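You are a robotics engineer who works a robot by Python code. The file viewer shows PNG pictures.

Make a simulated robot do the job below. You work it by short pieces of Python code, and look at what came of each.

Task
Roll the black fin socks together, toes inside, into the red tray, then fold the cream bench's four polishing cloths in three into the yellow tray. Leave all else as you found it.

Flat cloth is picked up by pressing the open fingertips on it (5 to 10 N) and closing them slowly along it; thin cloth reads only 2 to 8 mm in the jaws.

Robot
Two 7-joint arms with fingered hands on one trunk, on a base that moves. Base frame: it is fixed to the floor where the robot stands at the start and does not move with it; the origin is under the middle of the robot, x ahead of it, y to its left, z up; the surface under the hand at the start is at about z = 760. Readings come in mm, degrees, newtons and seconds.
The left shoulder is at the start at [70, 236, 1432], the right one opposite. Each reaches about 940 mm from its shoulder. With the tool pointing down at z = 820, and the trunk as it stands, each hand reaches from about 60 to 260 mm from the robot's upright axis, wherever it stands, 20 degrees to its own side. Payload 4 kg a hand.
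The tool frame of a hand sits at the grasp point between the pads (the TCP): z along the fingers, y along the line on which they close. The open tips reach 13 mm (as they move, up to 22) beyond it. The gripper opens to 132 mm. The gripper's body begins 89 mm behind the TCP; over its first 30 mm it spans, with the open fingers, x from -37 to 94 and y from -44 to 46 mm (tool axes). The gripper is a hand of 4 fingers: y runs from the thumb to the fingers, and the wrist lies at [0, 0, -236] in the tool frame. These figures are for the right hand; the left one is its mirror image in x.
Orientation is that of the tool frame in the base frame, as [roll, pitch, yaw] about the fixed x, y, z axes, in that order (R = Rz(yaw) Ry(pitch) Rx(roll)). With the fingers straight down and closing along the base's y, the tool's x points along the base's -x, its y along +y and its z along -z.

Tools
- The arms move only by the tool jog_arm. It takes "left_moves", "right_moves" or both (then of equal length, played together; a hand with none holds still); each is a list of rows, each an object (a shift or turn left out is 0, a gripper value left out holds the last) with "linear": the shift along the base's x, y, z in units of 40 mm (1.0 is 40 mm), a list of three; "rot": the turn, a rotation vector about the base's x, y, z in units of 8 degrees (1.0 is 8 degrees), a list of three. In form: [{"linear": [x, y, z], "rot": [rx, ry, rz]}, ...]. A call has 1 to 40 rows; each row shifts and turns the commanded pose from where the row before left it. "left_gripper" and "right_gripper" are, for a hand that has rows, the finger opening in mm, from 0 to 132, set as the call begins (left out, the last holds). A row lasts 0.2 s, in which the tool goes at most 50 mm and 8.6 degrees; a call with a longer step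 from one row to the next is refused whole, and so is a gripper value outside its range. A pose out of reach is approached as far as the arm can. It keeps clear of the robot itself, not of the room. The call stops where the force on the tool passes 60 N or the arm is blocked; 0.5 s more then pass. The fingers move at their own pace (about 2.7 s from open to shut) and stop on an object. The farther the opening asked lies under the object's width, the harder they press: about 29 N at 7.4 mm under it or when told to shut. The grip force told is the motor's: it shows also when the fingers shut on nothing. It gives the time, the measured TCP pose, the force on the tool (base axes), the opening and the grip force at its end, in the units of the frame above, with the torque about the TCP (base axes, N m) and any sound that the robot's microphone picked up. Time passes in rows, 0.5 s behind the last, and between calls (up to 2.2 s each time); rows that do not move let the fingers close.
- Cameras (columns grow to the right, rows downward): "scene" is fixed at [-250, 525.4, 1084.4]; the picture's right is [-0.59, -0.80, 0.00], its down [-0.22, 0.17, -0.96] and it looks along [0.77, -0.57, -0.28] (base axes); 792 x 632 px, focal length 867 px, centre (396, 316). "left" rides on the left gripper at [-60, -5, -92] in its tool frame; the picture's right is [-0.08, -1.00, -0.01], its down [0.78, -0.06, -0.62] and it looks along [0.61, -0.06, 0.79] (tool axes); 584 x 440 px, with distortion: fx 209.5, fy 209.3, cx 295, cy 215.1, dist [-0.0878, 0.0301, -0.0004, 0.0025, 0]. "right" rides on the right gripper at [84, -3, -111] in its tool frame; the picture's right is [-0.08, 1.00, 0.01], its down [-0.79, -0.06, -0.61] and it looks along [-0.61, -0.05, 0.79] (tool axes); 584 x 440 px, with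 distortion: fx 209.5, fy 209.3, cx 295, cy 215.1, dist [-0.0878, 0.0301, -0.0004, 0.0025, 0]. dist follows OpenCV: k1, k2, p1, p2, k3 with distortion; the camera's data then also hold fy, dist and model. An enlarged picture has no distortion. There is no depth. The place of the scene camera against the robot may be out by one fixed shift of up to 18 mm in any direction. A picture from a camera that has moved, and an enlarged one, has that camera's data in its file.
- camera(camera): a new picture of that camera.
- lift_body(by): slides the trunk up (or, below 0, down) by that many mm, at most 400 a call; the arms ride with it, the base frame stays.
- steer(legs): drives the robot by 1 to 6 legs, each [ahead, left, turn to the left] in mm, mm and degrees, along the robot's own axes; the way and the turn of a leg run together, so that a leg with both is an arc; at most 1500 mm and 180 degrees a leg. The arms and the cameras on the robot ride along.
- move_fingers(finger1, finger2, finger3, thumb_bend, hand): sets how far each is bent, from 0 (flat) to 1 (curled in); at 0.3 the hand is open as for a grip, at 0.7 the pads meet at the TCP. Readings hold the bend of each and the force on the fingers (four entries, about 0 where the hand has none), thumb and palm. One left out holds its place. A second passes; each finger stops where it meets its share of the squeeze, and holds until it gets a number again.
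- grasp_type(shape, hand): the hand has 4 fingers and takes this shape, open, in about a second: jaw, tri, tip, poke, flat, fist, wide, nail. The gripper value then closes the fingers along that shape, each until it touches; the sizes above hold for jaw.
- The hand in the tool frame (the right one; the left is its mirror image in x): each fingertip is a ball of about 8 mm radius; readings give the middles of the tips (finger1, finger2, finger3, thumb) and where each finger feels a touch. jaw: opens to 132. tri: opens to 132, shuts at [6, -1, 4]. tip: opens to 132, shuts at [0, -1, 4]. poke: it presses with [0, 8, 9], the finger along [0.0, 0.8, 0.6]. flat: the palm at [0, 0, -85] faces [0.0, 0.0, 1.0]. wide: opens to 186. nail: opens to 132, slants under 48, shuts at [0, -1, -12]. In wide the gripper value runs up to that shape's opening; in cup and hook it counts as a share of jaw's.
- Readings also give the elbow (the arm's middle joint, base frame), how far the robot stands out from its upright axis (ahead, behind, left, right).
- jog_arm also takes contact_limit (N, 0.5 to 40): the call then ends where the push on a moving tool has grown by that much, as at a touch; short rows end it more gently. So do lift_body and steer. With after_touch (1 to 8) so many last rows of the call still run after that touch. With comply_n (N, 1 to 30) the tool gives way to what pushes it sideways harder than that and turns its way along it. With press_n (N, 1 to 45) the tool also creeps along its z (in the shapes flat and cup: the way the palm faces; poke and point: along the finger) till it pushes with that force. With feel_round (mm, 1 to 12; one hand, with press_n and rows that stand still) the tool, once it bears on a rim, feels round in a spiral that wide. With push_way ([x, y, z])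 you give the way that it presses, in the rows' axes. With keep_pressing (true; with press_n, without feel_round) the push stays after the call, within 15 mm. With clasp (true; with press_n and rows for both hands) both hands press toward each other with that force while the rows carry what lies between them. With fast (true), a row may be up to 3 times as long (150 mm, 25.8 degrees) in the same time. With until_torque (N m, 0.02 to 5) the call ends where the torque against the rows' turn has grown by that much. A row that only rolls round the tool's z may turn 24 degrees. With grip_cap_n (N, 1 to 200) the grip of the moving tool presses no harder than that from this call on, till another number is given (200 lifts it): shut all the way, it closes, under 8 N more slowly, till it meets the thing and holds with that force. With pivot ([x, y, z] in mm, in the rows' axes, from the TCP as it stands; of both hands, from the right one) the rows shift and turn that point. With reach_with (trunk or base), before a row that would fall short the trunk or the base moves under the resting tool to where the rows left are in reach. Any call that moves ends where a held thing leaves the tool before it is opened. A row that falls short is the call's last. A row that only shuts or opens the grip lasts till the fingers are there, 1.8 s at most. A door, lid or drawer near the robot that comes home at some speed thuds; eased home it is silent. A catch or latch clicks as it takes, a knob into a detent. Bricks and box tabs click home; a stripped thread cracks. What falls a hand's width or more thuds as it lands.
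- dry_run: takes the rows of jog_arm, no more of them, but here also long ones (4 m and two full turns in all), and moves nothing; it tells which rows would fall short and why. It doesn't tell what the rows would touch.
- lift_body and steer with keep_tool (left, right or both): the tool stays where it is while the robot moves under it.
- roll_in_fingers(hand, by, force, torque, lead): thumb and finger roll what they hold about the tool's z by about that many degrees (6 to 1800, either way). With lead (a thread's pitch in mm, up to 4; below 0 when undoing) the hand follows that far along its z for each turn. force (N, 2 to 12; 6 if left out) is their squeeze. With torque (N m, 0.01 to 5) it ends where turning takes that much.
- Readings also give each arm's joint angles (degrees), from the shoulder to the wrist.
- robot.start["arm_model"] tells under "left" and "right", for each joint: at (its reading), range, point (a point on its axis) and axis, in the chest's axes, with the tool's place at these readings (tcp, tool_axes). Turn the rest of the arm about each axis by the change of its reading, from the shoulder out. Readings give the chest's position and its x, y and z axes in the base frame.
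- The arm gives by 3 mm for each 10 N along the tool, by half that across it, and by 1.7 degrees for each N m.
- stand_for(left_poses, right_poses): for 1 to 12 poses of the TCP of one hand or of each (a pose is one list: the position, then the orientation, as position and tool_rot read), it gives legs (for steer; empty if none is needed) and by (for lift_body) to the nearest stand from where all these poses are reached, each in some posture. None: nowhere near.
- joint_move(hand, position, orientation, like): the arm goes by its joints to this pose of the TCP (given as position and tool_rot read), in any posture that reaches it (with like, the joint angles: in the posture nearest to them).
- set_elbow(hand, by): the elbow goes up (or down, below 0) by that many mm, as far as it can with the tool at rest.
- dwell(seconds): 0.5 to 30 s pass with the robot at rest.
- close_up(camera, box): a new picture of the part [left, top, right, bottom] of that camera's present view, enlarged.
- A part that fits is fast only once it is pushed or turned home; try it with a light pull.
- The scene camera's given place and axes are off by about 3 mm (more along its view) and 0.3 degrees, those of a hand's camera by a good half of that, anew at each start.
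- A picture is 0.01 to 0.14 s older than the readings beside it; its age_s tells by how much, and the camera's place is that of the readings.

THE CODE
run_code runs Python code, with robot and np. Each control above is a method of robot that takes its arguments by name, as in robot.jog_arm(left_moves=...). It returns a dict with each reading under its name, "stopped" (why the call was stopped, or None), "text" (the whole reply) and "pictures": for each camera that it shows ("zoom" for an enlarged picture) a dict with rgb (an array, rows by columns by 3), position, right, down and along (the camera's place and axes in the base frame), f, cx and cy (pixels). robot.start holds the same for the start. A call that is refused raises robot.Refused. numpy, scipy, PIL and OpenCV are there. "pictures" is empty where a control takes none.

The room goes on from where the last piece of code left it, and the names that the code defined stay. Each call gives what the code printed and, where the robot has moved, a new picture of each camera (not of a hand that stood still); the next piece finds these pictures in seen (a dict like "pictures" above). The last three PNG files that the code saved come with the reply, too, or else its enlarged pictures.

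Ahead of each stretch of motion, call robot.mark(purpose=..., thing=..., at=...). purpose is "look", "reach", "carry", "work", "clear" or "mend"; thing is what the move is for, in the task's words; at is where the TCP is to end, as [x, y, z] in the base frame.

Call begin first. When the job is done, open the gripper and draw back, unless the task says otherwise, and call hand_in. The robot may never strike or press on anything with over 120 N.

Request:
begin()

```text
The code runs in /workdir/runs/start0.
clock: 0.0
left_position: [304.2, 135.3, 900.8]
left_tool_rot: [179.9, -0.6, 179.9]
left_wrist_force: [0.0, 0.0, 0.0]
left_ft_torque: [0.0, 0.0, 0.0]
left_opening: 131.8
left_gripper_force: 0.1
left_shape: jaw
left_bend: [0.3, 0.3, 0.3, 0.3]
left_finger forces: [0.0, 0.1, 0.1, 0.0, 0.0, 0.1]
left_fingertips: [[-23.7, 73.9, 4.6], [-0.1, 74.3, 4.1], [22.9, 74.4, 5.2], [0.0, -76.4, 3.6]]
left_joint angles: [-19.8, 10.2, -23.8, 123.4, 5.1, -101.9, 110.6]
left_elbow: [-18.9, 284.1, 1098.0]
right_position: [302.4, -153.7, 972.9]
right_tool_rot: [-179.8, 0.3, 180.0]
right_wrist_force: [0.0, 0.0, 0.0]
right_ft_torque: [0.0, 0.0, 0.0]
right_opening: 131.9
right_gripper_force: 0.1
right_shape: jaw
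right_bend: [0.3, 0.3, 0.3, 0.3]
right_finger forces: [0.1, 0.1, 0.0, 0.0, 0.1, 0.0]
right_fingertips: [[22.9, 74.1, 5.0], [-0.4, 73.9, 4.9], [-22.7, 73.8, 4.8], [-0.2, -75.0, 4.2]]
right_joint angles: [-20.3, 6.9, -18.2, 134.7, -1.0, -113.0, -69.7]
right_elbow: [-22.0, -268.2, 1097.0]
trunk travel left (down, up): [-911.0, 29.0]
robot x, y, heading: [2.6, -2.3, -0.1]
stands out: [410.0, 290.0, 350.0, 330.0]
chest position: [1.4, -0.0, 1431.5]
chest axes: [[1.0, 0.0, -0.0009], [0.0, 1.0, 0.0], [0.0009, 0.0, 1.0]]
at 0 s; pictures: scene, right, left
```

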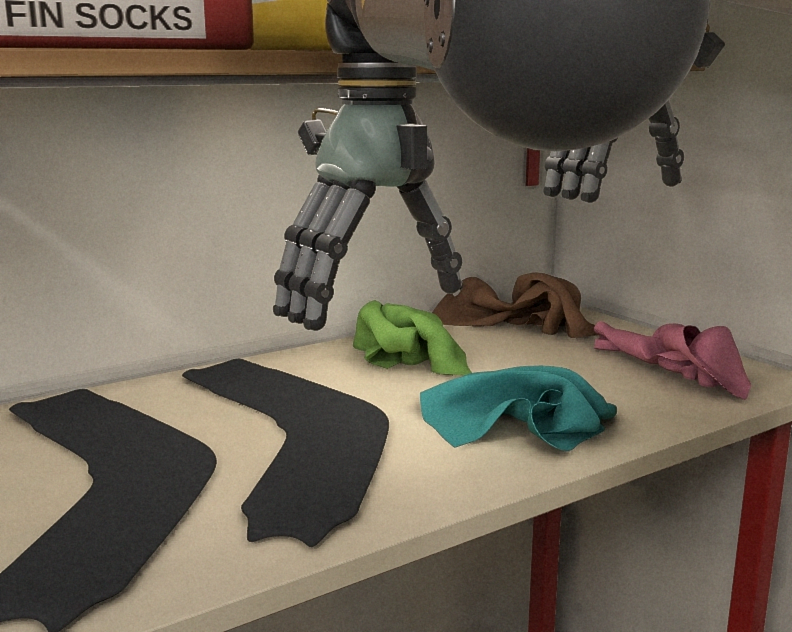

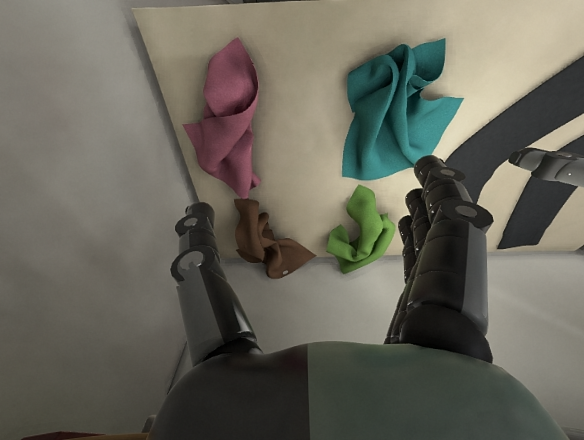

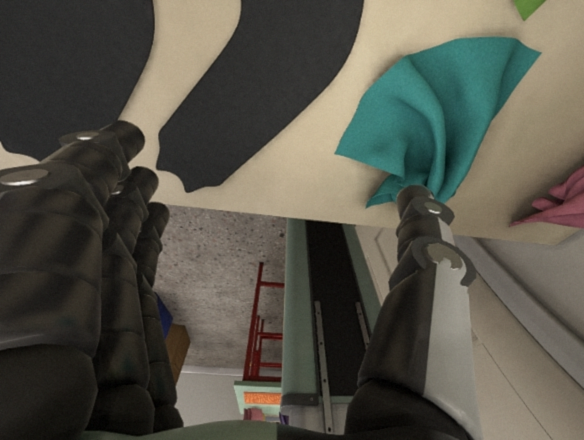

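```python
import json
s=robot.start
for k,v in s.items():
    if k=='pictures':
        for c,p in v.items():
            print(c,{kk:(vv if kk!='rgb' else vv.shape) for kk,vv in p.items()})
    else: print(k,v)
import os
print(os.getcwd(), os.listdir('.'))
print([m for m in dir(robot) if not m.startswith('_')])
```

```text
stopped None
text clock: 0.0
left_position: [304.2, 135.3, 900.8]
left_tool_rot: [179.9, -0.6, 179.9]
left_wrist_force: [0.0, 0.0, 0.0]
left_ft_torque: [0.0, 0.0, 0.0]
left_opening: 131.8
left_gripper_force: 0.1
left_shape: jaw
left_bend: [0.3, 0.3, 0.3, 0.3]
left_finger forces: [0.0, 0.1, 0.1, 0.0, 0.0, 0.1]
left_fingertips: [[-23.7, 73.9, 4.6], [-0.1, 74.3, 4.1], [22.9, 74.4, 5.2], [0.0, -76.4, 3.6]]
left_joint angles: [-19.8, 10.2, -23.8, 123.4, 5.1, -101.9, 110.6]
left_elbow: [-18.9, 284.1, 1098.0]
right_position: [302.4, -153.7, 972.9]
right_tool_rot: [-179.8, 0.3, 180.0]
right_wrist_force: [0.0, 0.0, 0.0]
right_ft_torque: [0.0, 0.0, 0.0]
right_opening: 131.9
right_gripper_force: 0.1
right_shape: jaw
right_bend: [0.3, 0.3, 0.3, 0.3]
right_finger forces: [0.1, 0.1, 0.0, 0.0, 0.1, 0.0]
right_fingertips: [[22.9, 74.1, 5.0], [-0.4, 73.9, 4.9], [-22.7, 73.8, 4.8], [-0.2, -75.0, 4.2]]
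right_joint angles: [-20.3, 6.9, -18.2, 134.7, -1.0, -113.0, -69.7]
right_elbow: [-22.0, -268.2, 1097.0]
trunk travel left (down, up): [-911.0, 29.0]
robot x, y, heading: [2.6, -2.3, -0.1]
stands out: [410.0, 290.0, 350.0, 330.0]
chest position: [1.4, -0.0, 1431.5]
chest axes: [[1.0, 0.0, -0.0009], [0.0, 1.0, 0.0], [0.0009, 0.0, 1.0]]
clock 0.0
left_position [304.2, 135.3, 900.8]
left_tool_rot [179.9, -0.6, 179.9]
left_wrist_force [0.0, 0.0, 0.0]
left_ft_torque [0.0, 0.0, 0.0]
left_opening 131.8
left_gripper_force 0.1
left_shape jaw
left_bend [0.3, 0.3, 0.3, 0.3]
left_finger forces [0.0, 0.1, 0.1, 0.0, 0.0, 0.1]
left_fingertips [[-23.7, 73.9, 4.6], [-0.1, 74.3, 4.1], [22.9, 74.4, 5.2], [0.0, -76.4, 3.6]]
left_joint angles [-19.8, 10.2, -23.8, 123.4, 5.1, -101.9, 110.6]
left_elbow [-18.9, 284.1, 1098.0]
right_position [302.4, -153.7, 972.9]
right_tool_rot [-179.8, 0.3, 180.0]
right_wrist_force [0.0, 0.0, 0.0]
right_ft_torque [0.0, 0.0, 0.0]
right_opening 131.9
right_gripper_force 0.1
right_shape jaw
right_bend [0.3, 0.3, 0.3, 0.3]
right_finger forces [0.1, 0.1, 0.0, 0.0, 0.1, 0.0]
right_fingertips [[22.9, 74.1, 5.0], [-0.4, 73.9, 4.9], [-22.7, 73.8, 4.8], [-0.2, -75.0, 4.2]]
right_joint angles [-20.3, 6.9, -18.2, 134.7, -1.0, -113.0, -69.7]
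right_elbow [-22.0, -268.2, 1097.0]
trunk travel left (down, up) [-911.0, 29.0]
robot x, y, heading [2.6, -2.3, -0.1]
stands out [410.0, 290.0, 350.0, 330.0]
chest position [1.4, -0.0, 1431.5]
chest axes [[1.0, 0.0, -0.0009], [0.0, 1.0, 0.0], [0.0009, 0.0, 1.0]]
scene {'position': array([-250. ,  525.4, 1084.4]), 'right': array([-0.5944, -0.8041,  0.    ]), 'down': array([-0.2235,  0.1652, -0.9606]), 'along': array([ 0.7725, -0.571 , -0.2779]), 'f': 867.4, 'cx': 396.0, 'cy': 316.0, 'age_s': 0.033, 'rgb': (632, 792, 3)}
right {'position': array([ 216.8, -156.8, 1083.8]), 'right': array([ 0.0804,  0.9967, -0.0091]), 'down': array([ 0.7843, -0.0577,  0.6177]), 'along': array([ 0.6151, -0.0568, -0.7864]), 'f': 209.5, 'cx': 295.0, 'cy': 215.1, 'fy': 209.3, 'dist': array([-0.0878,  0.0301, -0.0004,  0.0025,  0.    ]), 'model': 'radial', 'age_s': 0.035, 'rgb': (440, 584, 3)}
left {'position': array([365.6, 129.7, 993.2]), 'right': array([ 0.0845, -0.9964,  0.0043]), 'down': array([-0.7767, -0.0632,  0.6268]), 'along': array([-0.6243, -0.0564, -0.7792]), 'f': 209.5, 'cx': 295.0, 'cy': 215.1, 'fy': 209.3, 'dist': array([-0.0878,  0.0301, -0.0004,  0.0025,  0.    ]), 'model': 'radial', 'age_s': 0.034, 'rgb': (440, 584, 3)}
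arm_model {'left': {'at': [-19.78, 10.19, -23.77, 123.42, 5.11, -101.86, 110.64], 'range': [[-66.0, 170.0], [-23.0, 147.0], [-147.0, 147.0], [2.0, 144.0], [-84.0, 84.0], [-115.0, 115.0], [-172.0, 172.0]], 'point': [[68.6, 162.2, 0.3], [68.6, 235.5, 0.3], [34.0, 253.9, -96.2], [-20.5, 284.5, -333.3], [232.4, 162.2, -309.0], [304.4, 135.0, -293.5], [303.9, 135.1, -348.5]], 'axis': [[0.0, -1.0, 0.0], [0.9413, 0.0, -0.3375], [0.3322, -0.1769, 0.9265], [-0.434, -0.9007, -0.0164], [-0.184, 0.0708, 0.9804], [-0.3537, -0.9353, 0.0012], [0.0085, -0.0019, 1.0]], 'slides': [False, False, False, False, False, False, False], 'tcp': [302.4, 135.4, -529.9], 'tool_axes': [[-1.0, 0.0013, 0.0085], [0.0013, 1.0, 0.0019], [-0.0085, 0.0019, -1.0]]}, 'right': {'at': [-20.33, 6.91, -18.15, 134.69, -0.98, -112.98, -69.71], 'range': [[-66.0, 170.0], [-23.0, 147.0], [-147.0, 147.0], [2.0, 144.0], [-84.0, 84.0], [-115.0, 115.0], [-172.0, 172.0]], 'point': [[68.6, -162.3, 0.3], [68.6, -235.6, 0.3], [32.8, -248.1, -96.7], [-23.3, -267.7, -334.6], [231.2, -178.2, -252.5], [298.7, -153.0, -221.4], [299.1, -153.2, -276.4]], 'axis': [[0.0, -1.0, 0.0], [-0.938, 0.0, 0.3466], [-0.344, -0.1203, -0.9312], [0.3319, -0.9433, -0.0007], [0.3732, 0.132, -0.9183], [0.3466, -0.938, 0.006], [0.0075, -0.0036, -1.0]], 'slides': [False, False, False, False, False, False, False], 'tcp': [300.5, -153.9, -457.8], 'tool_axes': [[-1.0, 0.0002, -0.0075], [0.0002, 1.0, -0.0036], [0.0075, -0.0036, -1.0]]}}
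/workdir/runs/start0 ['now.json', '.link', '.new', '.mark', '.shown', 'printed.txt', 'pics']
['Refused', 'start']
at 0 s; pictures: none, as the robot has not moved
```

```python
import cv2
from PIL import Image
from scipy.spatial.transform import Rotation as Rot
np.set_printoptions(precision=1,suppress=True,linewidth=160)
def proj(p,P):
    P=np.asarray(P,float); d=P-p['position']
    x=d@p['right']; y=d@p['down']; z=d@p['along']
    zz=np.where(z>1e-3,z,np.nan)
    x=x/zz;y=y/zz
    if 'dist' in p and p['dist'] is not None:
        k1,k2,p1,p2,k3=p['dist']; r2=x*x+y*y
        f=1+k1*r2+k2*r2*r2+k3*r2**3
        xd=x*f+2*p1*x*y+p2*(r2+2*x*x); yd=y*f+p1*(r2+2*y*y)+2*p2*x*y
        bad=r2>4.5
        x=np.where(bad,np.nan,xd);y=np.where(bad,np.nan,yd)
    return np.stack([p['cx']+p['f']*x,p['cy']+p.get('fy',p['f'])*y],-1)
def ray(p,u,v):
    x=(u-p['cx'])/p['f']; y=(v-p['cy'])/p.get('fy',p['f'])
    if 'dist' in p and p['dist'] is not None:
        k1,k2,p1,p2,k3=p['dist']; xd,yd=x,y
        for i in range(50):
            r2=x*x+y*y; f=1+k1*r2+k2*r2*r2+k3*r2**3
            x=(xd-(2*p1*x*y+p2*(r2+2*x*x)))/f; y=(yd-(p1*(r2+2*y*y)+2*p2*x*y))/f
    d=p['right']*x+p['down']*y+p['along']; return d/np.linalg.norm(d)
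def hit(p,u,v,z=760):
    d=ray(p,u,v); return p['position']+d*(z-p['position'][2])/d[2]
def tri(obs):
    A=np.zeros((3,3));b=np.zeros(3)
    for p,u,v in obs:
        d=ray(p,u,v);M=np.eye(3)-np.outer(d,d);A+=M;b+=M@p['position']
    X=np.linalg.solve(A,b)
    return X,[float(np.linalg.norm(np.cross(X-p['position'],ray(p,u,v)))) for p,u,v in obs]
def ortho(p,x0,x1,y0,y1,z=760,s=1.0,grid=50,name=None,gain=1.0):
    # top-down: up = +x, left = +y
    xs=np.arange(x1,x0,-1/s); ys=np.arange(y1,y0,-1/s)
    X,Y=np.meshgrid(xs,ys,indexing='ij')
    uv=proj(p,np.stack([X,Y,np.full_like(X,z)],-1)); uv=np.nan_to_num(uv,nan=-10).astype(np.float32)
    im=cv2.remap(np.ascontiguousarray(p['rgb']),uv[...,0],uv[...,1],cv2.INTER_CUBIC)
    if gain!=1.0: im=(255*(im/255.)**(1/gain)).astype(np.uint8)
    if grid:
        ov=im.copy()
        for x in np.arange(np.ceil(x0/grid)*grid,x1,grid):
            r=int(round((x1-x)*s)); cv2.line(ov,(0,r),(im.shape[1],r),(0,120,255),1)
        for y in np.arange(np.ceil(y0/grid)*grid,y1,grid):
            c=int(round((y1-y)*s)); cv2.line(ov,(c,0),(c,im.shape[0]),(0,120,255),1)
        im=cv2.addWeighted(ov,0.35,im,0.65,0)
        for x in np.arange(np.ceil(x0/grid)*grid,x1,grid):
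            r=int(round((x1-x)*s)); cv2.putText(im,str(int(x)),(2,r-2),0,0.38,(255,255,0),1)
        for y in np.arange(np.ceil(y0/grid)*grid,y1,grid):
            c=int(round((y1-y)*s)); cv2.putText(im,str(int(y)),(c+2,10),0,0.38,(255,255,0),1)
    if name: Image.fromarray(im).save(name)
    return im
def save(im,name,k=1,gain=1.0):
    if k!=1: im=cv2.resize(im,None,fx=k,fy=k,interpolation=cv2.INTER_CUBIC)
    if gain!=1.0: im=(255*(im/255.)**(1/gain)).astype(np.uint8)
    Image.fromarray(im).save(name)
P0=robot.start['pictures']
ortho(P0['scene'],100,700,-450,600,name='o1.png')
ortho(P0['right'],100,700,-450,600,name='o2.png')
ortho(P0['left'],100,700,-450,600,name='o3.png')
```

```text
at 0 s; pictures: o1.png, o2.png, o3.png
```

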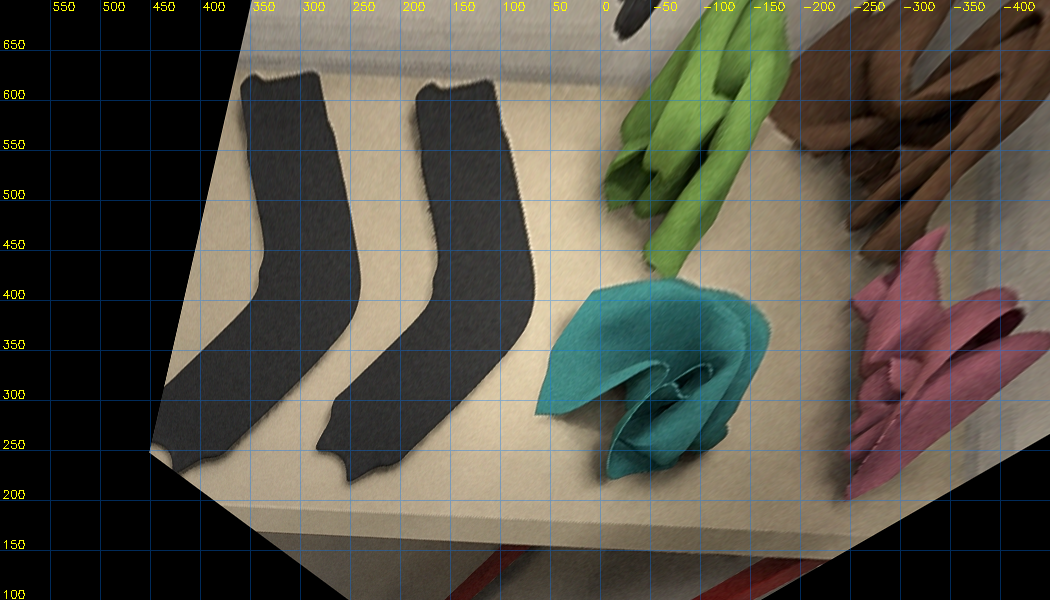

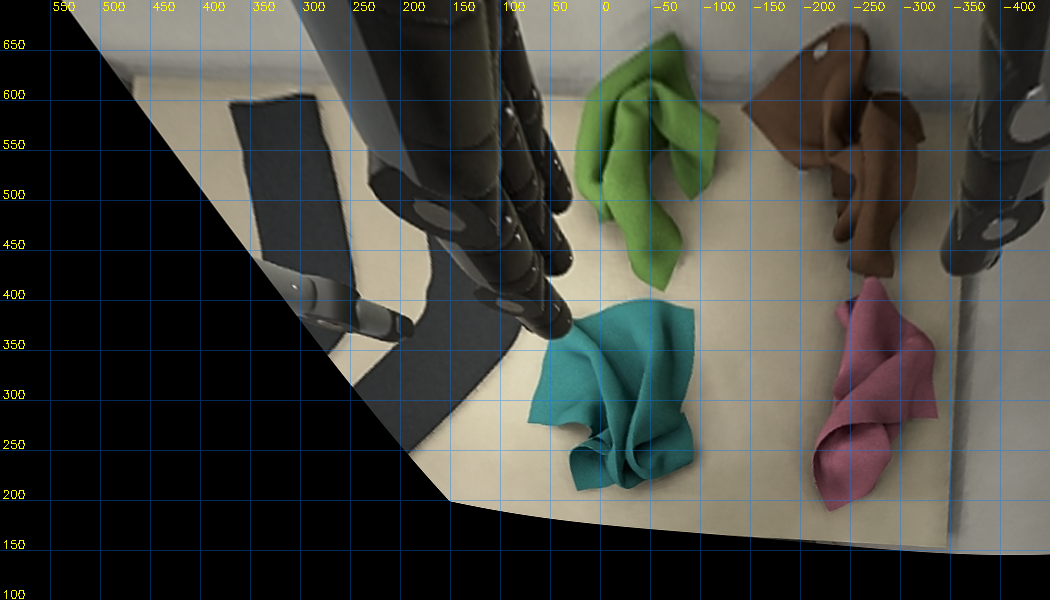

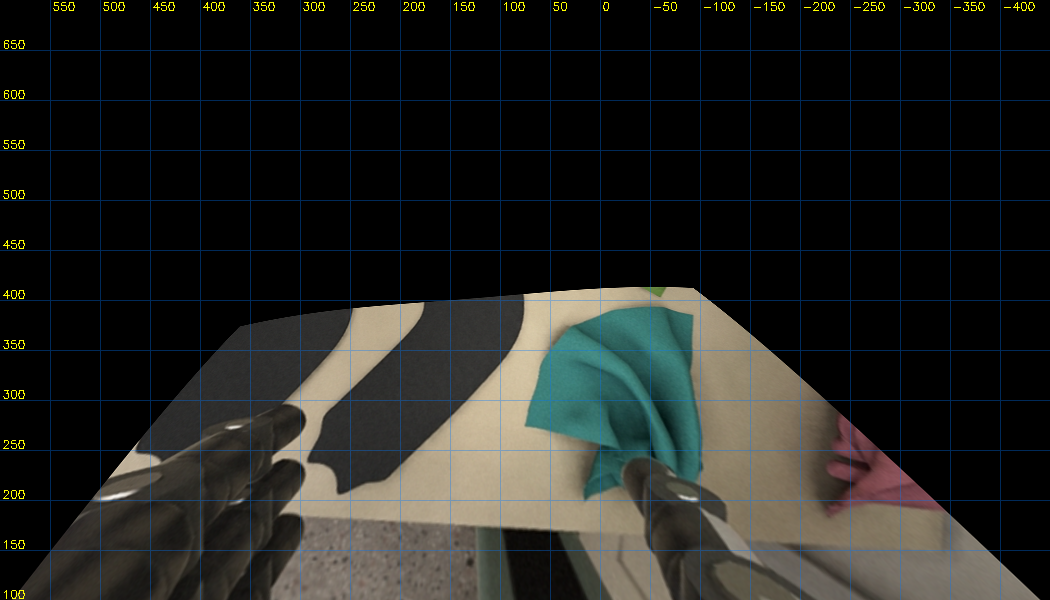

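```python
r=robot.close_up(camera='left',box=[150,290,350,440]); save(r['pictures']['zoom']['rgb'],'z1.png',gain=1.3)
print({k:v for k,v in r['pictures']['zoom'].items() if k!='rgb'}, r['pictures']['zoom']['rgb'].shape)
r=robot.close_up(camera='scene',box=[0,0,396,316]); save(r['pictures']['zoom']['rgb'],'z2.png',gain=1.2)
r=robot.close_up(camera='scene',box=[0,316,420,632]); save(r['pictures']['zoom']['rgb'],'z3.png',gain=1.6)
```

```text
{'position': array([365.6, 129.7, 993.2]), 'right': array([ 0.1, -1. ,  0. ]), 'down': array([-0.8, -0.1,  0.6]), 'along': array([-0.6, -0.1, -0.8]), 'f': 562.3, 'cx': 423.5, 'cy': -204.7, 'age_s': 0.034} (443, 584, 3)
at 0 s; pictures: z1.png, z2.png, z3.png
```

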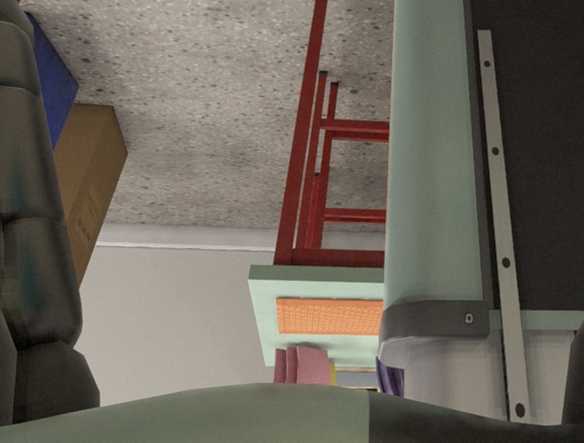

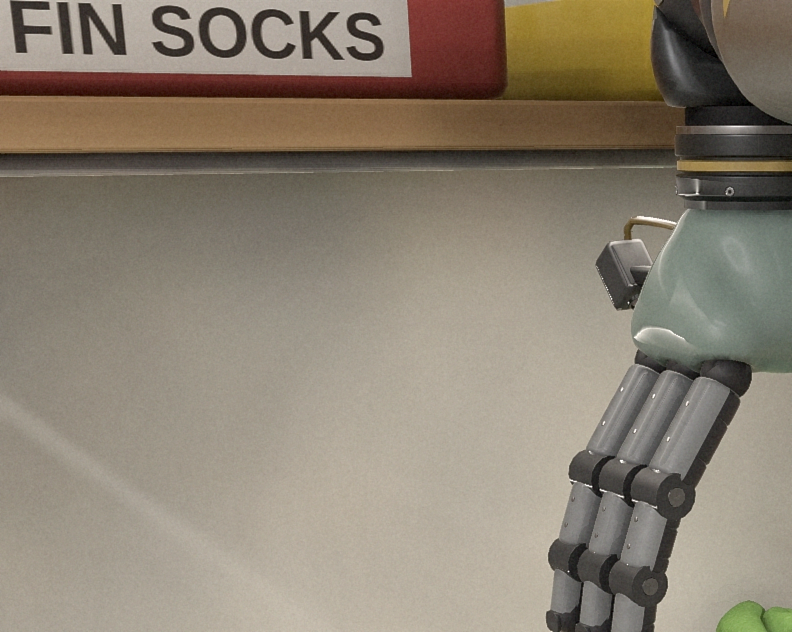

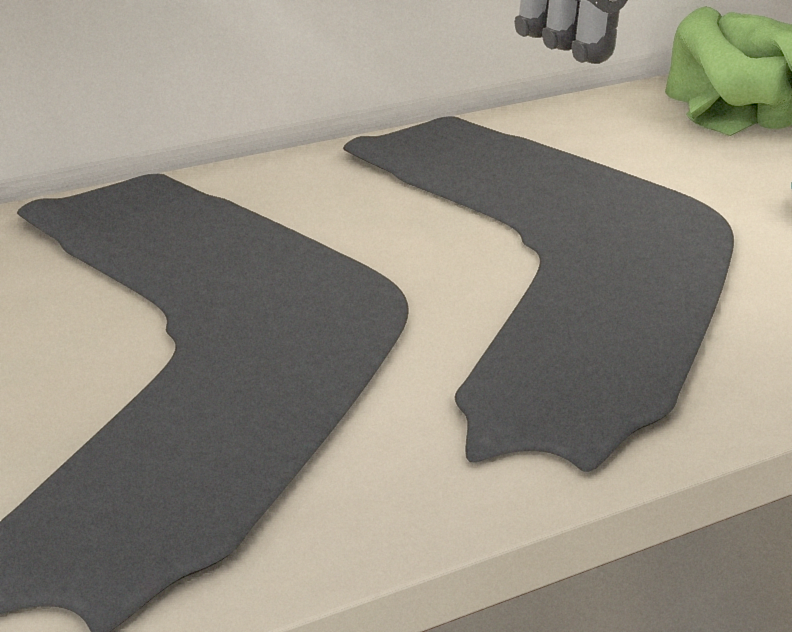

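```python
r=robot.close_up(camera='scene',box=[396,0,792,316]); save(r['pictures']['zoom']['rgb'],'z1.png',gain=1.4)
r=robot.close_up(camera='scene',box=[340,250,792,480]); save(r['pictures']['zoom']['rgb'],'z2.png',k=1.5,gain=1.3)
r=robot.close_up(camera='right',box=[0,220,292,440]); save(r['pictures']['zoom']['rgb'],'z3.png',k=1.5,gain=1.5)
print(open('now.json').read()[:1500])
```

```text
{"scene": "pics/001_scene", "right": "pics/001_right", "left": "pics/001_left"}
at 0 s; pictures: z1.png, z2.png, z3.png
```

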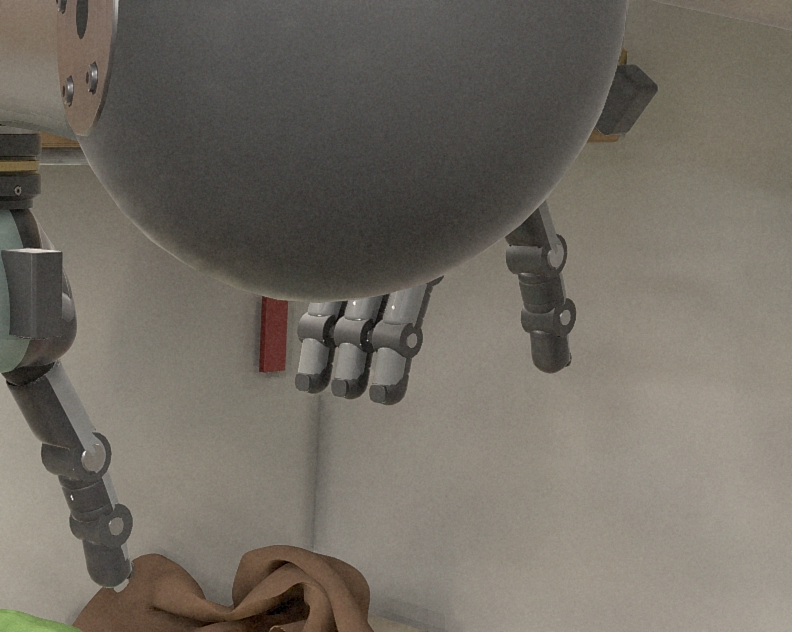

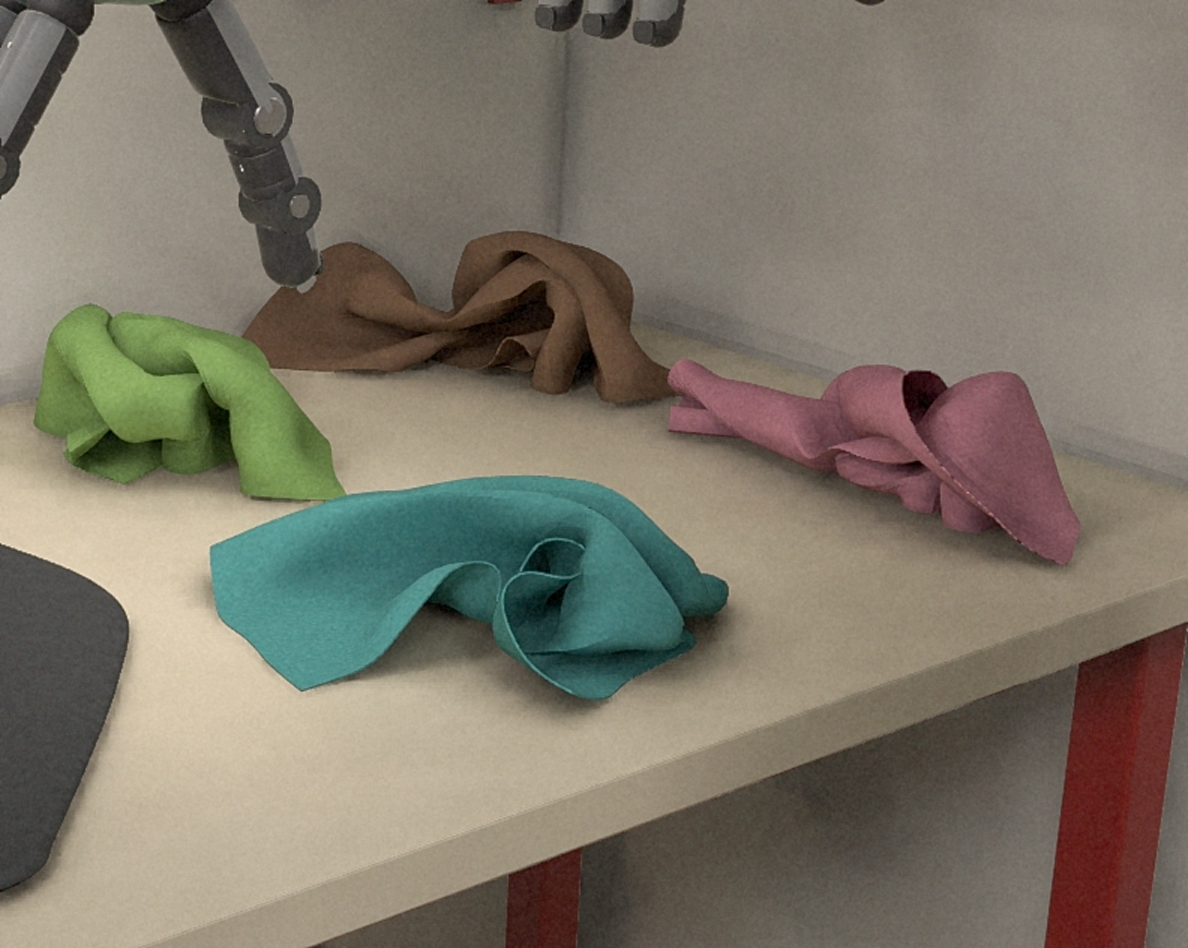

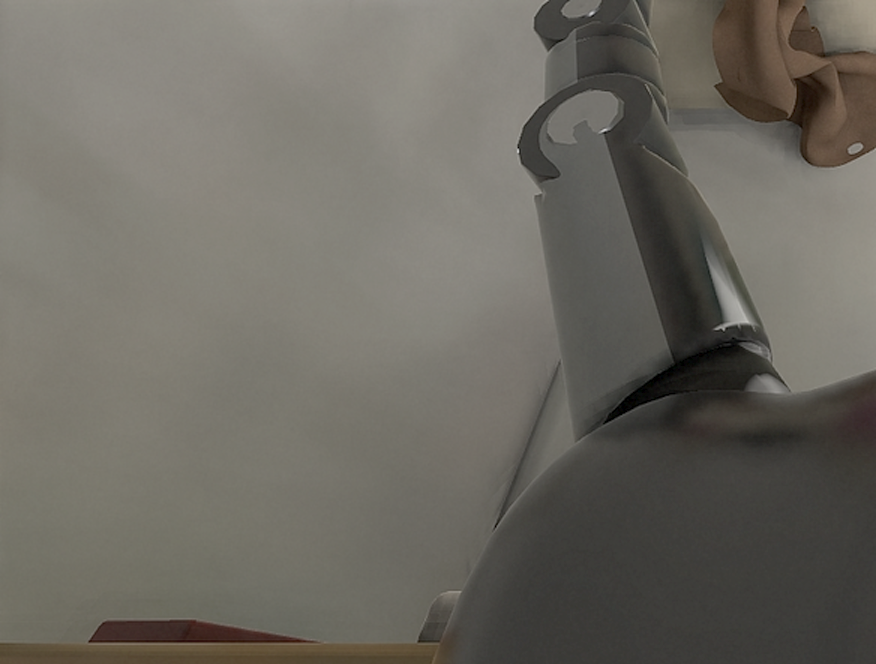

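```python
AM=robot.start['arm_model']
def rv(a,deg): return Rot.from_rotvec(np.asarray(a,float)/np.linalg.norm(a)*np.radians(deg)).as_matrix()
def rpy2R(o): return Rot.from_euler('xyz',o,degrees=True).as_matrix()
def R2rpy(R): return Rot.from_matrix(R).as_euler('xyz',degrees=True)
def fk(h,q,chest=None,CR=None):
    m=AM[h]; R=np.eye(3); t=np.zeros(3); pts=[];axs=[]
    for i in range(7):
        p=np.array(m['point'][i]);a=np.array(m['axis'][i]);a=a/np.linalg.norm(a)
        pts.append(R@p+t); axs.append(R@a)
        th=np.radians(q[i]-m['at'][i]);K=np.array([[0,-a[2],a[1]],[a[2],0,-a[0]],[-a[1],a[0],0]])
        Ri=np.eye(3)+np.sin(th)*K+(1-np.cos(th))*K@K
        t=R@(p-Ri@p)+t; R=R@Ri
    tcp=R@np.array(m['tcp'])+t; TR=R@np.array(m['tool_axes']).T
    pts=np.array(pts);axs=np.array(axs)
    if chest is not None:
        CR=np.eye(3) if CR is None else CR
        tcp=CR@tcp+chest;TR=CR@TR;pts=pts@CR.T+chest;axs=axs@CR.T
    return tcp,TR,pts,axs
S=robot.start
for h in ['left','right']:
    t,R,pts,axs=fk(h,S[h+'_joint angles'],np.array(S['chest position']))
    print(t,R2rpy(R)); print(pts)
    t,R,pts,axs=fk(h,[0,0,0,2,0,0,0]); print('zero',t,'\n',pts,'\n',np.round(axs,2).tolist(),np.round(R,2).tolist())
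# shelf
p=P0['scene']
z=robot.close_up(camera='scene',box=[660,0,760,100])['pictures']['zoom']; save(z['rgb'],'z1.png',gain=1.6); Zs=z
z=robot.close_up(camera='right',box=[0,380,160,440])['pictures']['zoom']; save(z['rgb'],'z2.png',k=2,gain=1.8); Zr=z
z=robot.close_up(camera='right',box=[440,300,584,440])['pictures']['zoom']; save(z['rgb'],'z3.png',k=1.5,gain=1.8); Zr2=z
```

```text
[303.3 135.4 901.4] [179.9  -0.6 179.8]
[[  70.   162.2 1431.8]
 [  70.   235.5 1431.8]
 [  35.4  253.9 1335.3]
 [ -19.2  284.5 1098.2]
 [ 233.6  162.1 1122.3]
 [ 305.6  134.9 1137.8]
 [ 305.   135.  1082.8]]
zero [  90.2  235.5 -942.9] 
 [[  68.6  162.2    0.3]
 [  68.6  235.5    0.3]
 [  68.7  235.5 -103.9]
 [ 100.3  235.5 -347. ]
 [  79.   235.5 -628.2]
 [  81.8  235.5 -706.6]
 [  83.8  235.5 -761.6]] 
 [[0.0, -1.0, 0.0], [1.0, 0.0, 0.0], [-0.0, 0.0, 1.0], [0.0, -1.0, -0.0], [1.0, 0.0, 0.04], [0.0, -1.0, -0.0], [-0.04, -0.0, 1.0]] [[-0.0, 1.0, 0.04], [1.0, 0.0, 0.0], [0.0, 0.04, -1.0]]
[ 302.  -153.5  973.9] [-179.8    0.4 -180. ]
[[  70.  -162.3 1431.8]
 [  70.  -235.6 1431.8]
 [  34.3 -248.1 1334.8]
 [ -21.7 -267.6 1096.8]
 [ 232.6 -178.  1179.1]
 [ 300.1 -152.7 1210.3]
 [ 300.5 -152.9 1155.3]]
zero [  90.3 -235.6 -942.9] 
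 [[  68.6 -162.3    0.3]
 [  68.6 -235.6    0.3]
 [  68.7 -235.6 -103.8]
 [ 100.3 -235.6 -347. ]
 [  79.  -235.6 -628.2]
 [  81.9 -235.6 -706.6]
 [  83.8 -235.6 -761.6]] 
 [[0.0, -1.0, 0.0], [-1.0, 0.0, -0.0], [0.0, 0.0, -1.0], [0.0, -1.0, 0.0], [-1.0, -0.0, -0.04], [0.0, -1.0, 0.0], [0.04, -0.0, -1.0]] [[0.0, 1.0, 0.04], [1.0, 0.0, -0.0], [-0.0, 0.04, -1.0]]
at 0 s; pictures: z1.png, z2.png, z3.png
```

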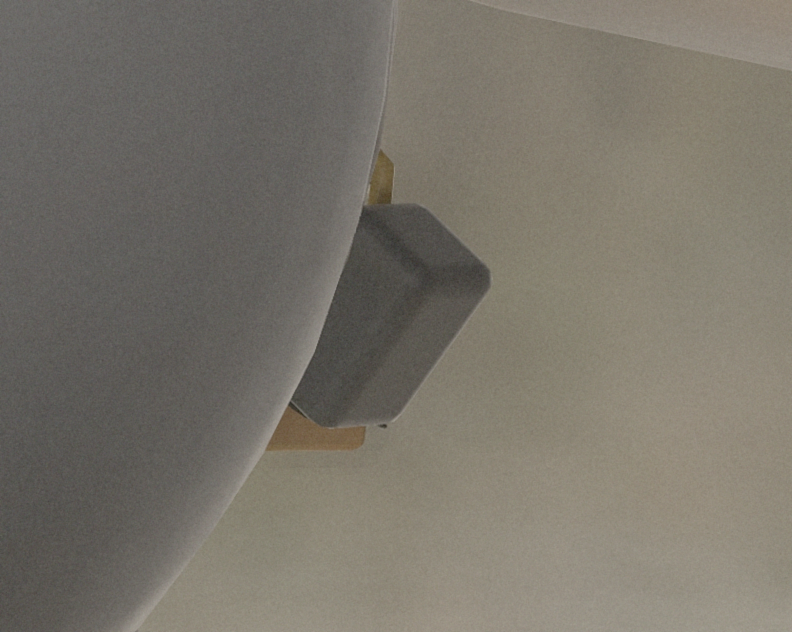

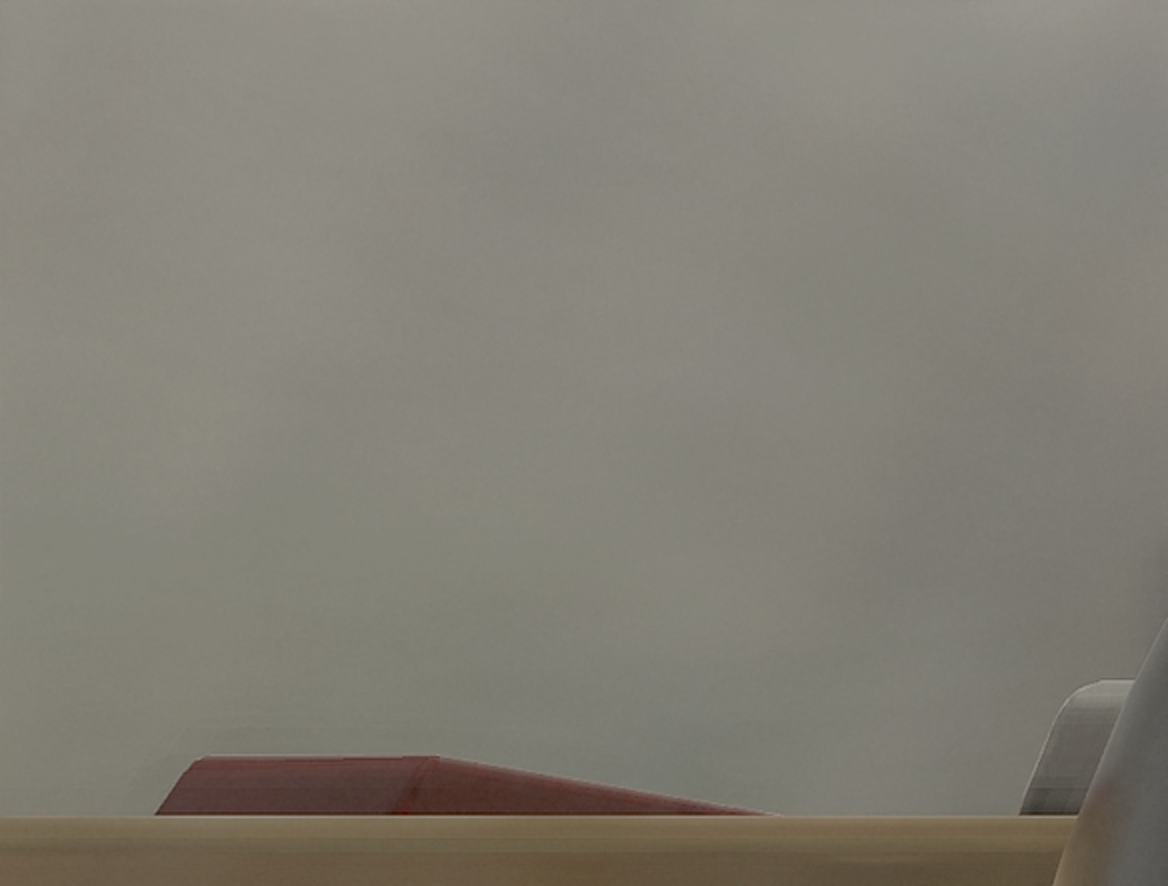

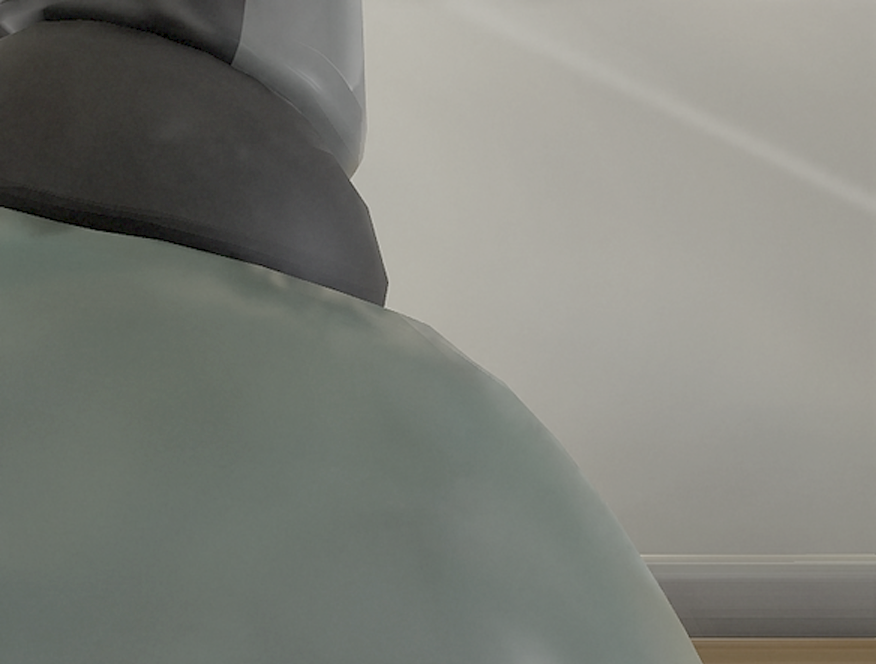

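```python
def hitx(p,u,v,x):
    d=ray(p,u,v); return p['position']+d*(x-p['position'][0])/d[0]
def hity(p,u,v,y):
    d=ray(p,u,v); return p['position']+d*(y-p['position'][1])/d[1]
print('shelf corner',[hity(Zs,364,448,y) for y in (-330,-350,-370)])
ps=P0['scene']
for x in (340,360,380):
    print(x,'low edge',hitx(ps,0,76.5,x),hitx(ps,330,75,x),'top',hitx(ps,0,48,x),hitx(ps,330,51,x))
    print('  right cam low edge',hitx(Zr,10,408,x),hitx(Zr,500,408,x),hitx(Zr2,540,425,x))
for x in (390,420,450,480):
    print(x,'lamp',hitx(ps,0,88,x),hitx(ps,330,83,x),hitx(Zr2,540,370,x),hitx(Zr,555,340,x))
print('bracket',hity(Zr,100,378,-345),hity(Zr,218,378,-320),hity(Zr,218,378,-330))
print('bracket wall',hitx(ps,528,186,575),hitx(ps,540,186,575),hitx(ps,555,250,585))
print('red tray right end',hitx(ps,253,45,380),hitx(ps,253,45,400))
print('bench corners',hit(P0['right'],132,8),hit(P0['right'],584,2),hit(ps,792,394),hit(ps,165,632),hit(ps,0,402),hit(ps,340,340))
print('leg',hitx(ps,752,440,185),hitx(ps,790,430,185),hitx(ps,535,520,540),hitx(ps,560,520,540))
```

```text
shelf corner [array([ 340.4, -330. , 1078.3]), array([ 354.2, -350. , 1078.2]), array([ 368., -370., 1078.])]
340 low edge [ 340.   392.2 1077.6] [ 340.   152.7 1077. ] top [ 340.   390.2 1094.4] [ 340.   152.3 1094.8]
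  right cam low edge [ 340.  -296.  1076.1] [ 340.  -236.4 1075.9] [ 340.   -54.7 1075.1]
360 low edge [ 360.   387.7 1077.4] [ 360.   140.1 1076.8] top [ 360.   385.7 1094.8] [ 360.   139.7 1095.1]
  right cam low edge [ 360.  -318.6 1074.8] [ 360.  -249.3 1074.6] [ 360.   -38.1 1073.7]
380 low edge [ 380.   383.2 1077.2] [ 380.   127.5 1076.5] top [ 380.   381.1 1095.1] [ 380.   127.  1095.5]
  right cam low edge [ 380.  -341.1 1073.6] [ 380.  -262.2 1073.3] [ 380.   -21.5 1072.3]
390 lamp [ 390.   381.8 1069.7] [ 390.   121.3 1069.9] [ 390.    -6.1 1064.9] [ 390.  -264.2 1065.1]
420 lamp [ 420.   375.1 1069. ] [ 420.   102.4 1069.2] [ 420.    20.  1061.6] [ 420.  -282.9 1061.9]
450 lamp [ 450.   368.4 1068.3] [ 450.    83.4 1068.6] [ 450.    46.1 1058.3] [ 450.  -301.5 1058.7]
480 lamp [ 480.   361.7 1067.6] [ 480.    64.5 1067.9] [ 480.    72.2 1055. ] [ 480.  -320.1 1055.4]
bracket [ 394.4 -345.  1069.2] [ 390.6 -320.  1069.5] [ 401.3 -330.  1068.6]
bracket wall [ 575.  -302.6  930. ] [ 575.  -325.2  928.2] [ 585.  -371.5  833.1]
red tray right end [ 380.   197.1 1099.3] [ 400.   186.7 1099.8]
bench corners [ 153.4 -344.3  760. ] [201.2 153.  760. ] [ 178.4 -296.8  760. ] [188.9 372.1 760. ] [638.2 362.4 760. ] [607.3 -22.8 760. ]
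leg [ 185.  -243.2  720.7] [ 185.  -315.4  712.8] [ 540.  -310.5  447.3] [ 540.  -364.2  429.3]
at 0 s; pictures: none, as the robot has not moved
```

```python
from scipy.optimize import least_squares
def Rz(d): return rv([0,0,1],d)
def Ry(d): return rv([0,1,0],d)
def Rx(d): return rv([1,0,0],d)
RD={'left':np.array([[-1,0,0],[0,1,0],[0,0,-1.]]),'right':np.array([[1,0,0],[0,-1,0],[0,0,-1.]])}  # down, camera far side, thumb inside
def ori(h,tilt=0,yaw=0,spin=0,roll=0):
    # spin: about vertical before tilting ; tilt: fingers swing toward +x ; yaw about vertical; roll about the level pointing direction
    return Rz(yaw)@Rx(roll)@Ry(-tilt)@Rz(spin)@RD[h]
def ik(h,p,R,q0,chest,w=0.02,qp=None):
    lo,hi=np.array(AM[h]['range']).T; q0=np.clip(np.array(q0,float),lo+1.01,hi-1.01); qp=q0 if qp is None else np.array(qp,float)
    def f(q):
        t,TR,_,_=fk(h,q,chest)
        e=Rot.from_matrix(TR@R.T).as_rotvec()*200
        return np.r_[t-p,e,w*(q-qp)]
    r=least_squares(f,q0,bounds=(lo+1,hi-1),max_nfev=60)
    e=f(r.x); return r.x,np.linalg.norm(e[:3]),np.degrees(np.linalg.norm(e[3:6])/200)
def shelf_x(y): return 350+0.048*(y+345)
def wall_x(y): return 600+0.048*(y+100)
def front_x(y): return 155+0.05*(y+345)
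def spheres(h,q,chest):
    t,R,pts,axs=fk(h,q,chest); out=[]
    for a in np.linspace(0,1,6): out.append((pts[3]*(1-a)+pts[4]*a,50,'fore'))
    out.append((pts[5],47,'wrist')); out.append((pts[6],40,'w7'))
    for z in (-140,-110): out.append((t+R@[0,0,z],46,'palm'))
    out.append((t+R@([-64,-5,-97] if h=='left' else [86,-3,-114]),22,'cam'))
    return out
def clear(h,q,chest):
    best=(1e9,'')
    for c,r,n in spheres(h,q,chest):
        dx=max(shelf_x(c[1])-c[0],0); dz=max(1075-c[2],c[2]-1095,0); d=np.hypot(dx,dz)-r
        best=min(best,(d,n+'-shelf'))
        dx=max(shelf_x(c[1])+15-c[0],0); dz=max(1060-c[2],c[2]-1075,0); best=min(best,(np.hypot(dx,dz)-r,n+'-lamp'))
        dx=max(front_x(c[1])-c[0],0); dz=max(c[2]-760,0); best=min(best,(np.hypot(dx,dz)-r,n+'-bench'))
        best=min(best,(wall_x(c[1])-c[0]-r,n+'-wall'),(c[1]+358-r,n+'-rwall'))
    return round(best[0]),best[1]
for ch in ([-130,230,1430],[-130,230,1330],[-130,230,1250]):
    ch=np.array(ch,float); print('chest',ch)
    for h,p,R in [('right',[560,150,772],ori('right',40,0)),('right',[568,322,820],ori('right',40,0)),('left',[250,245,772],ori('left',0,-44)),('left',[258,417,820],ori('left',0,-44)),
                  ('right',[550,-230,800],ori('right',45,-20)),('right',[260,-250,800],ori('right',0,0)),('right',[480,-90,1130],ori('right',45,0)),('left',[480,160,1130],ori('left',45,0)),('left',[480,300,1130],ori('left',20,0)),
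                  ('left',[200,350,772],ori('left',0,0)),('left',[200,350,1050],ori('left',45,0))]:
        q,e,a=ik(h,np.array(p,float),R,[0,20,-15,100,0,-60,90],ch,w=0.01)
        print(h,p,q,round(e,1),round(a,1),clear(h,q,ch))
```

```text
chest [-130.  230. 1430.]
right [560, 150, 772] [ 25.9  -7.9 -22.3  37.2  13.9 -26.3 103.9] 0.0 0.0 (38, 'cam-wall')
right [568, 322, 820] [ 46.2 -21.7 -73.2  10.2   0.2 -31.3 164.3] 9.3 1.4 (-16, 'fore-shelf')
left [250, 245, 772] [  0.1   0.8 -34.9  83.4  -5.9 -83.   86.8] 0.0 0.0 (76, 'palm-bench')
left [258, 417, 820] [-10.8   0.7  -4.8 101.5 -14.8 -90.7  65.6] 0.0 0.0 (83, 'wrist-shelf')
right [550, -230, 800] [ 19.   14.7   2.8  48.3  -0.7 -24.9 108.1] 0.0 0.0 (33, 'fore-lamp')
right [260, -250, 800] [  1.8   2.5  39.4  84.3 -14.9 -87.1  65.5] 0.0 0.0 (55, 'wrist-shelf')
right [480, -90, 1130] [ 14.3 -14.4  22.9 120.3  -1.7 -86.7  64.8] 0.0 0.0 (67, 'palm-shelf')
left [480, 160, 1130] [ 43.1   6.3 -65.3  99.9  16.2 -93.5 139.3] 0.0 0.0 (67, 'palm-shelf')
left [480, 300, 1130] [  30.5   -2.1  -24.7  101.4    6.7 -112.   108.5] 0.0 0.0 (90, 'cam-wall')
left [200, 350, 772] [-15.    5.3 -24.1  98.1  10.5 -82.2 104.2] 0.0 0.0 (76, 'palm-bench')
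left [200, 350, 1050] [-28.    9.  -57.5 143.   83.  -35.5  43.3] 12.3 2.5 (191, 'cam-shelf')
chest [-130.  230. 1330.]
right [560, 150, 772] [ 19.   -3.  -25.7  66.7  17.1 -47.4 100.6] 0.0 0.0 (38, 'cam-wall')
right [568, 322, 820] [ 34.4 -15.1 -46.9  47.5  23.9 -52.4 117.7] 0.0 0.0 (12, 'wrist-lamp')
left [250, 245, 772] [ -1.8   0.  -33.3 100.6  -5.9 -99.2  85.1] 0.0 0.0 (76, 'palm-bench')
left [258, 417, 820] [ -10.1    0.    -6.7  116.8   -4.1 -106.8   56.5] 0.0 0.0 (83, 'wrist-shelf')
right [550, -230, 800] [ 12.8  14.8   8.   72.9  -3.8 -43.6 107.5] 0.0 0.0 (40, 'cam-wall')
right [260, -250, 800] [   2.1    1.6   37.3  100.6   -0.2 -103.2   52.8] 0.0 0.0 (55, 'wrist-shelf')
right [480, -90, 1130] [  22.8   -2.6   12.9  124.3   11.6 -102.4   65.7] 0.0 0.0 (67, 'palm-shelf')
left [480, 160, 1130] [  46.3    0.5  -53.9  104.     5.6 -104.5  138.5] 0.0 0.0 (67, 'palm-shelf')
left [480, 300, 1130] [  34.4   -5.4  -19.9  107.4   -0.  -114.   110.6] 19.9 8.8 (70, 'palm-shelf')
left [200, 350, 772] [-14.9   9.2 -26.6 115.3   9.8 -98.1 108.4] 0.0 0.0 (76, 'palm-bench')
left [200, 350, 1050] [  90.5   11.4 -146.   143.    67.9 -114.   171. ] 82.2 5.7 (124, 'cam-shelf')
chest [-130.  230. 1250.]
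right [560, 150, 772] [ 19.7   0.5 -29.   80.4  19.3 -61.  100.6] 0.0 0.0 (38, 'cam-wall')
right [568, 322, 820] [ 35.3 -12.6 -48.   61.9  29.5 -65.3 111. ] 0.0 0.0 (12, 'wrist-lamp')
left [250, 245, 772] [  -0.1   -1.8  -33.5  111.    -4.1 -111.9   83.3] 0.0 0.0 (76, 'palm-bench')
left [258, 417, 820] [  -9.5    1.4   -8.5  128.1   -0.  -114.    54.6] 9.0 4.6 (104, 'wrist-shelf')
right [550, -230, 800] [ 13.1  12.8  13.1  85.5  -6.4 -56.3 104.6] 0.0 0.0 (40, 'cam-wall')
right [260, -250, 800] [   3.9    3.    37.2  110.6   -0.  -114.    52.7] 3.3 1.5 (61, 'wrist-shelf')
right [480, -90, 1130] [  33.7    3.5    9.4  124.    13.  -114.    69.5] 0.0 0.0 (67, 'palm-shelf')
left [480, 160, 1130] [  51.7   -5.5  -46.7  103.7    3.  -112.3  134.1] 0.0 0.0 (67, 'palm-shelf')
left [480, 300, 1130] [  39.5   -6.7  -18.3  110.    -0.  -114.   109.5] 36.5 16.6 (52, 'palm-shelf')
left [200, 350, 772] [ -12.1    9.6  -27.1  126.4    7.9 -111.5  111.1] 0.0 0.0 (76, 'palm-bench')
left [200, 350, 1050] [  29.1   28.3  -62.2  143.    -4.6 -114.   160. ] 132.6 3.1 (80, 'cam-shelf')
at 0 s; pictures: none, as the robot has not moved
```

```python
ST={}
def upd(r):
    for k,v in r.items():
        if k not in('pictures','text'): ST[k]=v
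    return r
upd(robot.start)
def brief(r,hs=('left','right'),tips=False):
    if r.get('stopped'): print('STOPPED',r['stopped'])
    for h in hs:
        if h+'_position' in r:
            print(h,'p',r[h+'_position'],'o',r[h+'_tool_rot'],'F',r.get(h+'_wrist_force'),'open',r.get(h+'_opening'),'g',r.get(h+'_gripper_force'),'q',r.get(h+'_joint angles'),'ff',r.get(h+'_finger forces'))
            if tips: print('   tips',r.get(h+'_fingertips'),r.get(h+'_bend'),r.get(h+'_shape'))
    print('t',r.get('clock'),'chest',r.get('chest position'),'base',r.get('robot x, y, heading'))
robot.mark(purpose='reach',thing='black fin socks',at=[250,245,800])
r=upd(robot.steer(legs=[[-80,80,0],[-30,140,0]])); print(r['text'])
r=upd(robot.lift_body(by=-60)); brief(r)
```

```text
clock: 2.7
left_position: [194.7, 357.6, 901.0]
left_tool_rot: [-180.0, -0.6, 179.9]
left_wrist_force: [-0.5, -0.2, 0.3]
left_ft_torque: [0.05, -0.07, -0.01]
left_opening: 131.8
left_gripper_force: 0.0
left_shape: jaw
left_bend: [0.3, 0.3, 0.3, 0.3]
left_finger forces: [0.0, 0.0, 0.0, 0.0, 0.0, 0.0]
left_fingertips: [[-23.7, 73.9, 4.6], [-0.1, 74.3, 4.1], [22.9, 74.4, 5.2], [0.0, -76.4, 3.6]]
left_joint angles: [-19.8, 10.1, -23.7, 123.5, 5.1, -102.0, 110.6]
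left_elbow: [-127.8, 506.0, 1098.2]
right_position: [192.9, 68.1, 973.0]
right_tool_rot: [-179.7, 0.3, 179.9]
right_wrist_force: [-0.5, 0.0, -0.1]
right_ft_torque: [0.0, -0.1, 0.0]
right_opening: 131.9
right_gripper_force: 0.1
right_shape: jaw
right_bend: [0.3, 0.3, 0.3, 0.3]
right_finger forces: [0.0, 0.0, 0.0, 0.0, 0.0, 0.0]
right_fingertips: [[22.9, 74.1, 5.0], [-0.4, 73.9, 4.9], [-22.7, 73.8, 4.8], [-0.2, -75.0, 4.2]]
right_joint angles: [-20.3, 6.9, -18.1, 134.6, -1.0, -113.1, -69.8]
right_elbow: [-132.0, -46.1, 1096.9]
trunk travel left (down, up): [-911.0, 29.0]
robot x, y, heading: [-110.6, 219.4, -0.1]
stands out: [410.0, 290.0, 350.0, 330.0]
chest position: [-108.4, 222.9, 1431.4]
chest axes: [[1.0, -0.0008, -0.0008], [0.0008, 1.0, -0.0011], [0.0008, 0.0011, 1.0]]
left p [194.8, 357.2, 841.5] o [179.9, -0.6, 179.9] F [-0.5, -0.1, 0.7] open 131.8 g 0.1 q [-19.8, 10.2, -23.7, 123.6, 5.3, -102.0, 110.4] ff [0.1, 0.0, 0.0, 0.1, 0.0, 0.1]
right p [193.4, 67.7, 913.4] o [-179.8, 0.3, 179.9] F [0.1, 0.3, -0.1] open 131.9 g 0.0 q [-20.2, 6.8, -18.2, 134.7, -1.0, -113.2, -69.7] ff [0.0, 0.0, 0.0, 0.0, 0.0, 0.0]
t 4.0 chest [-108.3, 221.5, 1371.4] base [-110.6, 219.3, -0.2]
at 4 s; pictures: scene, right, left
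```

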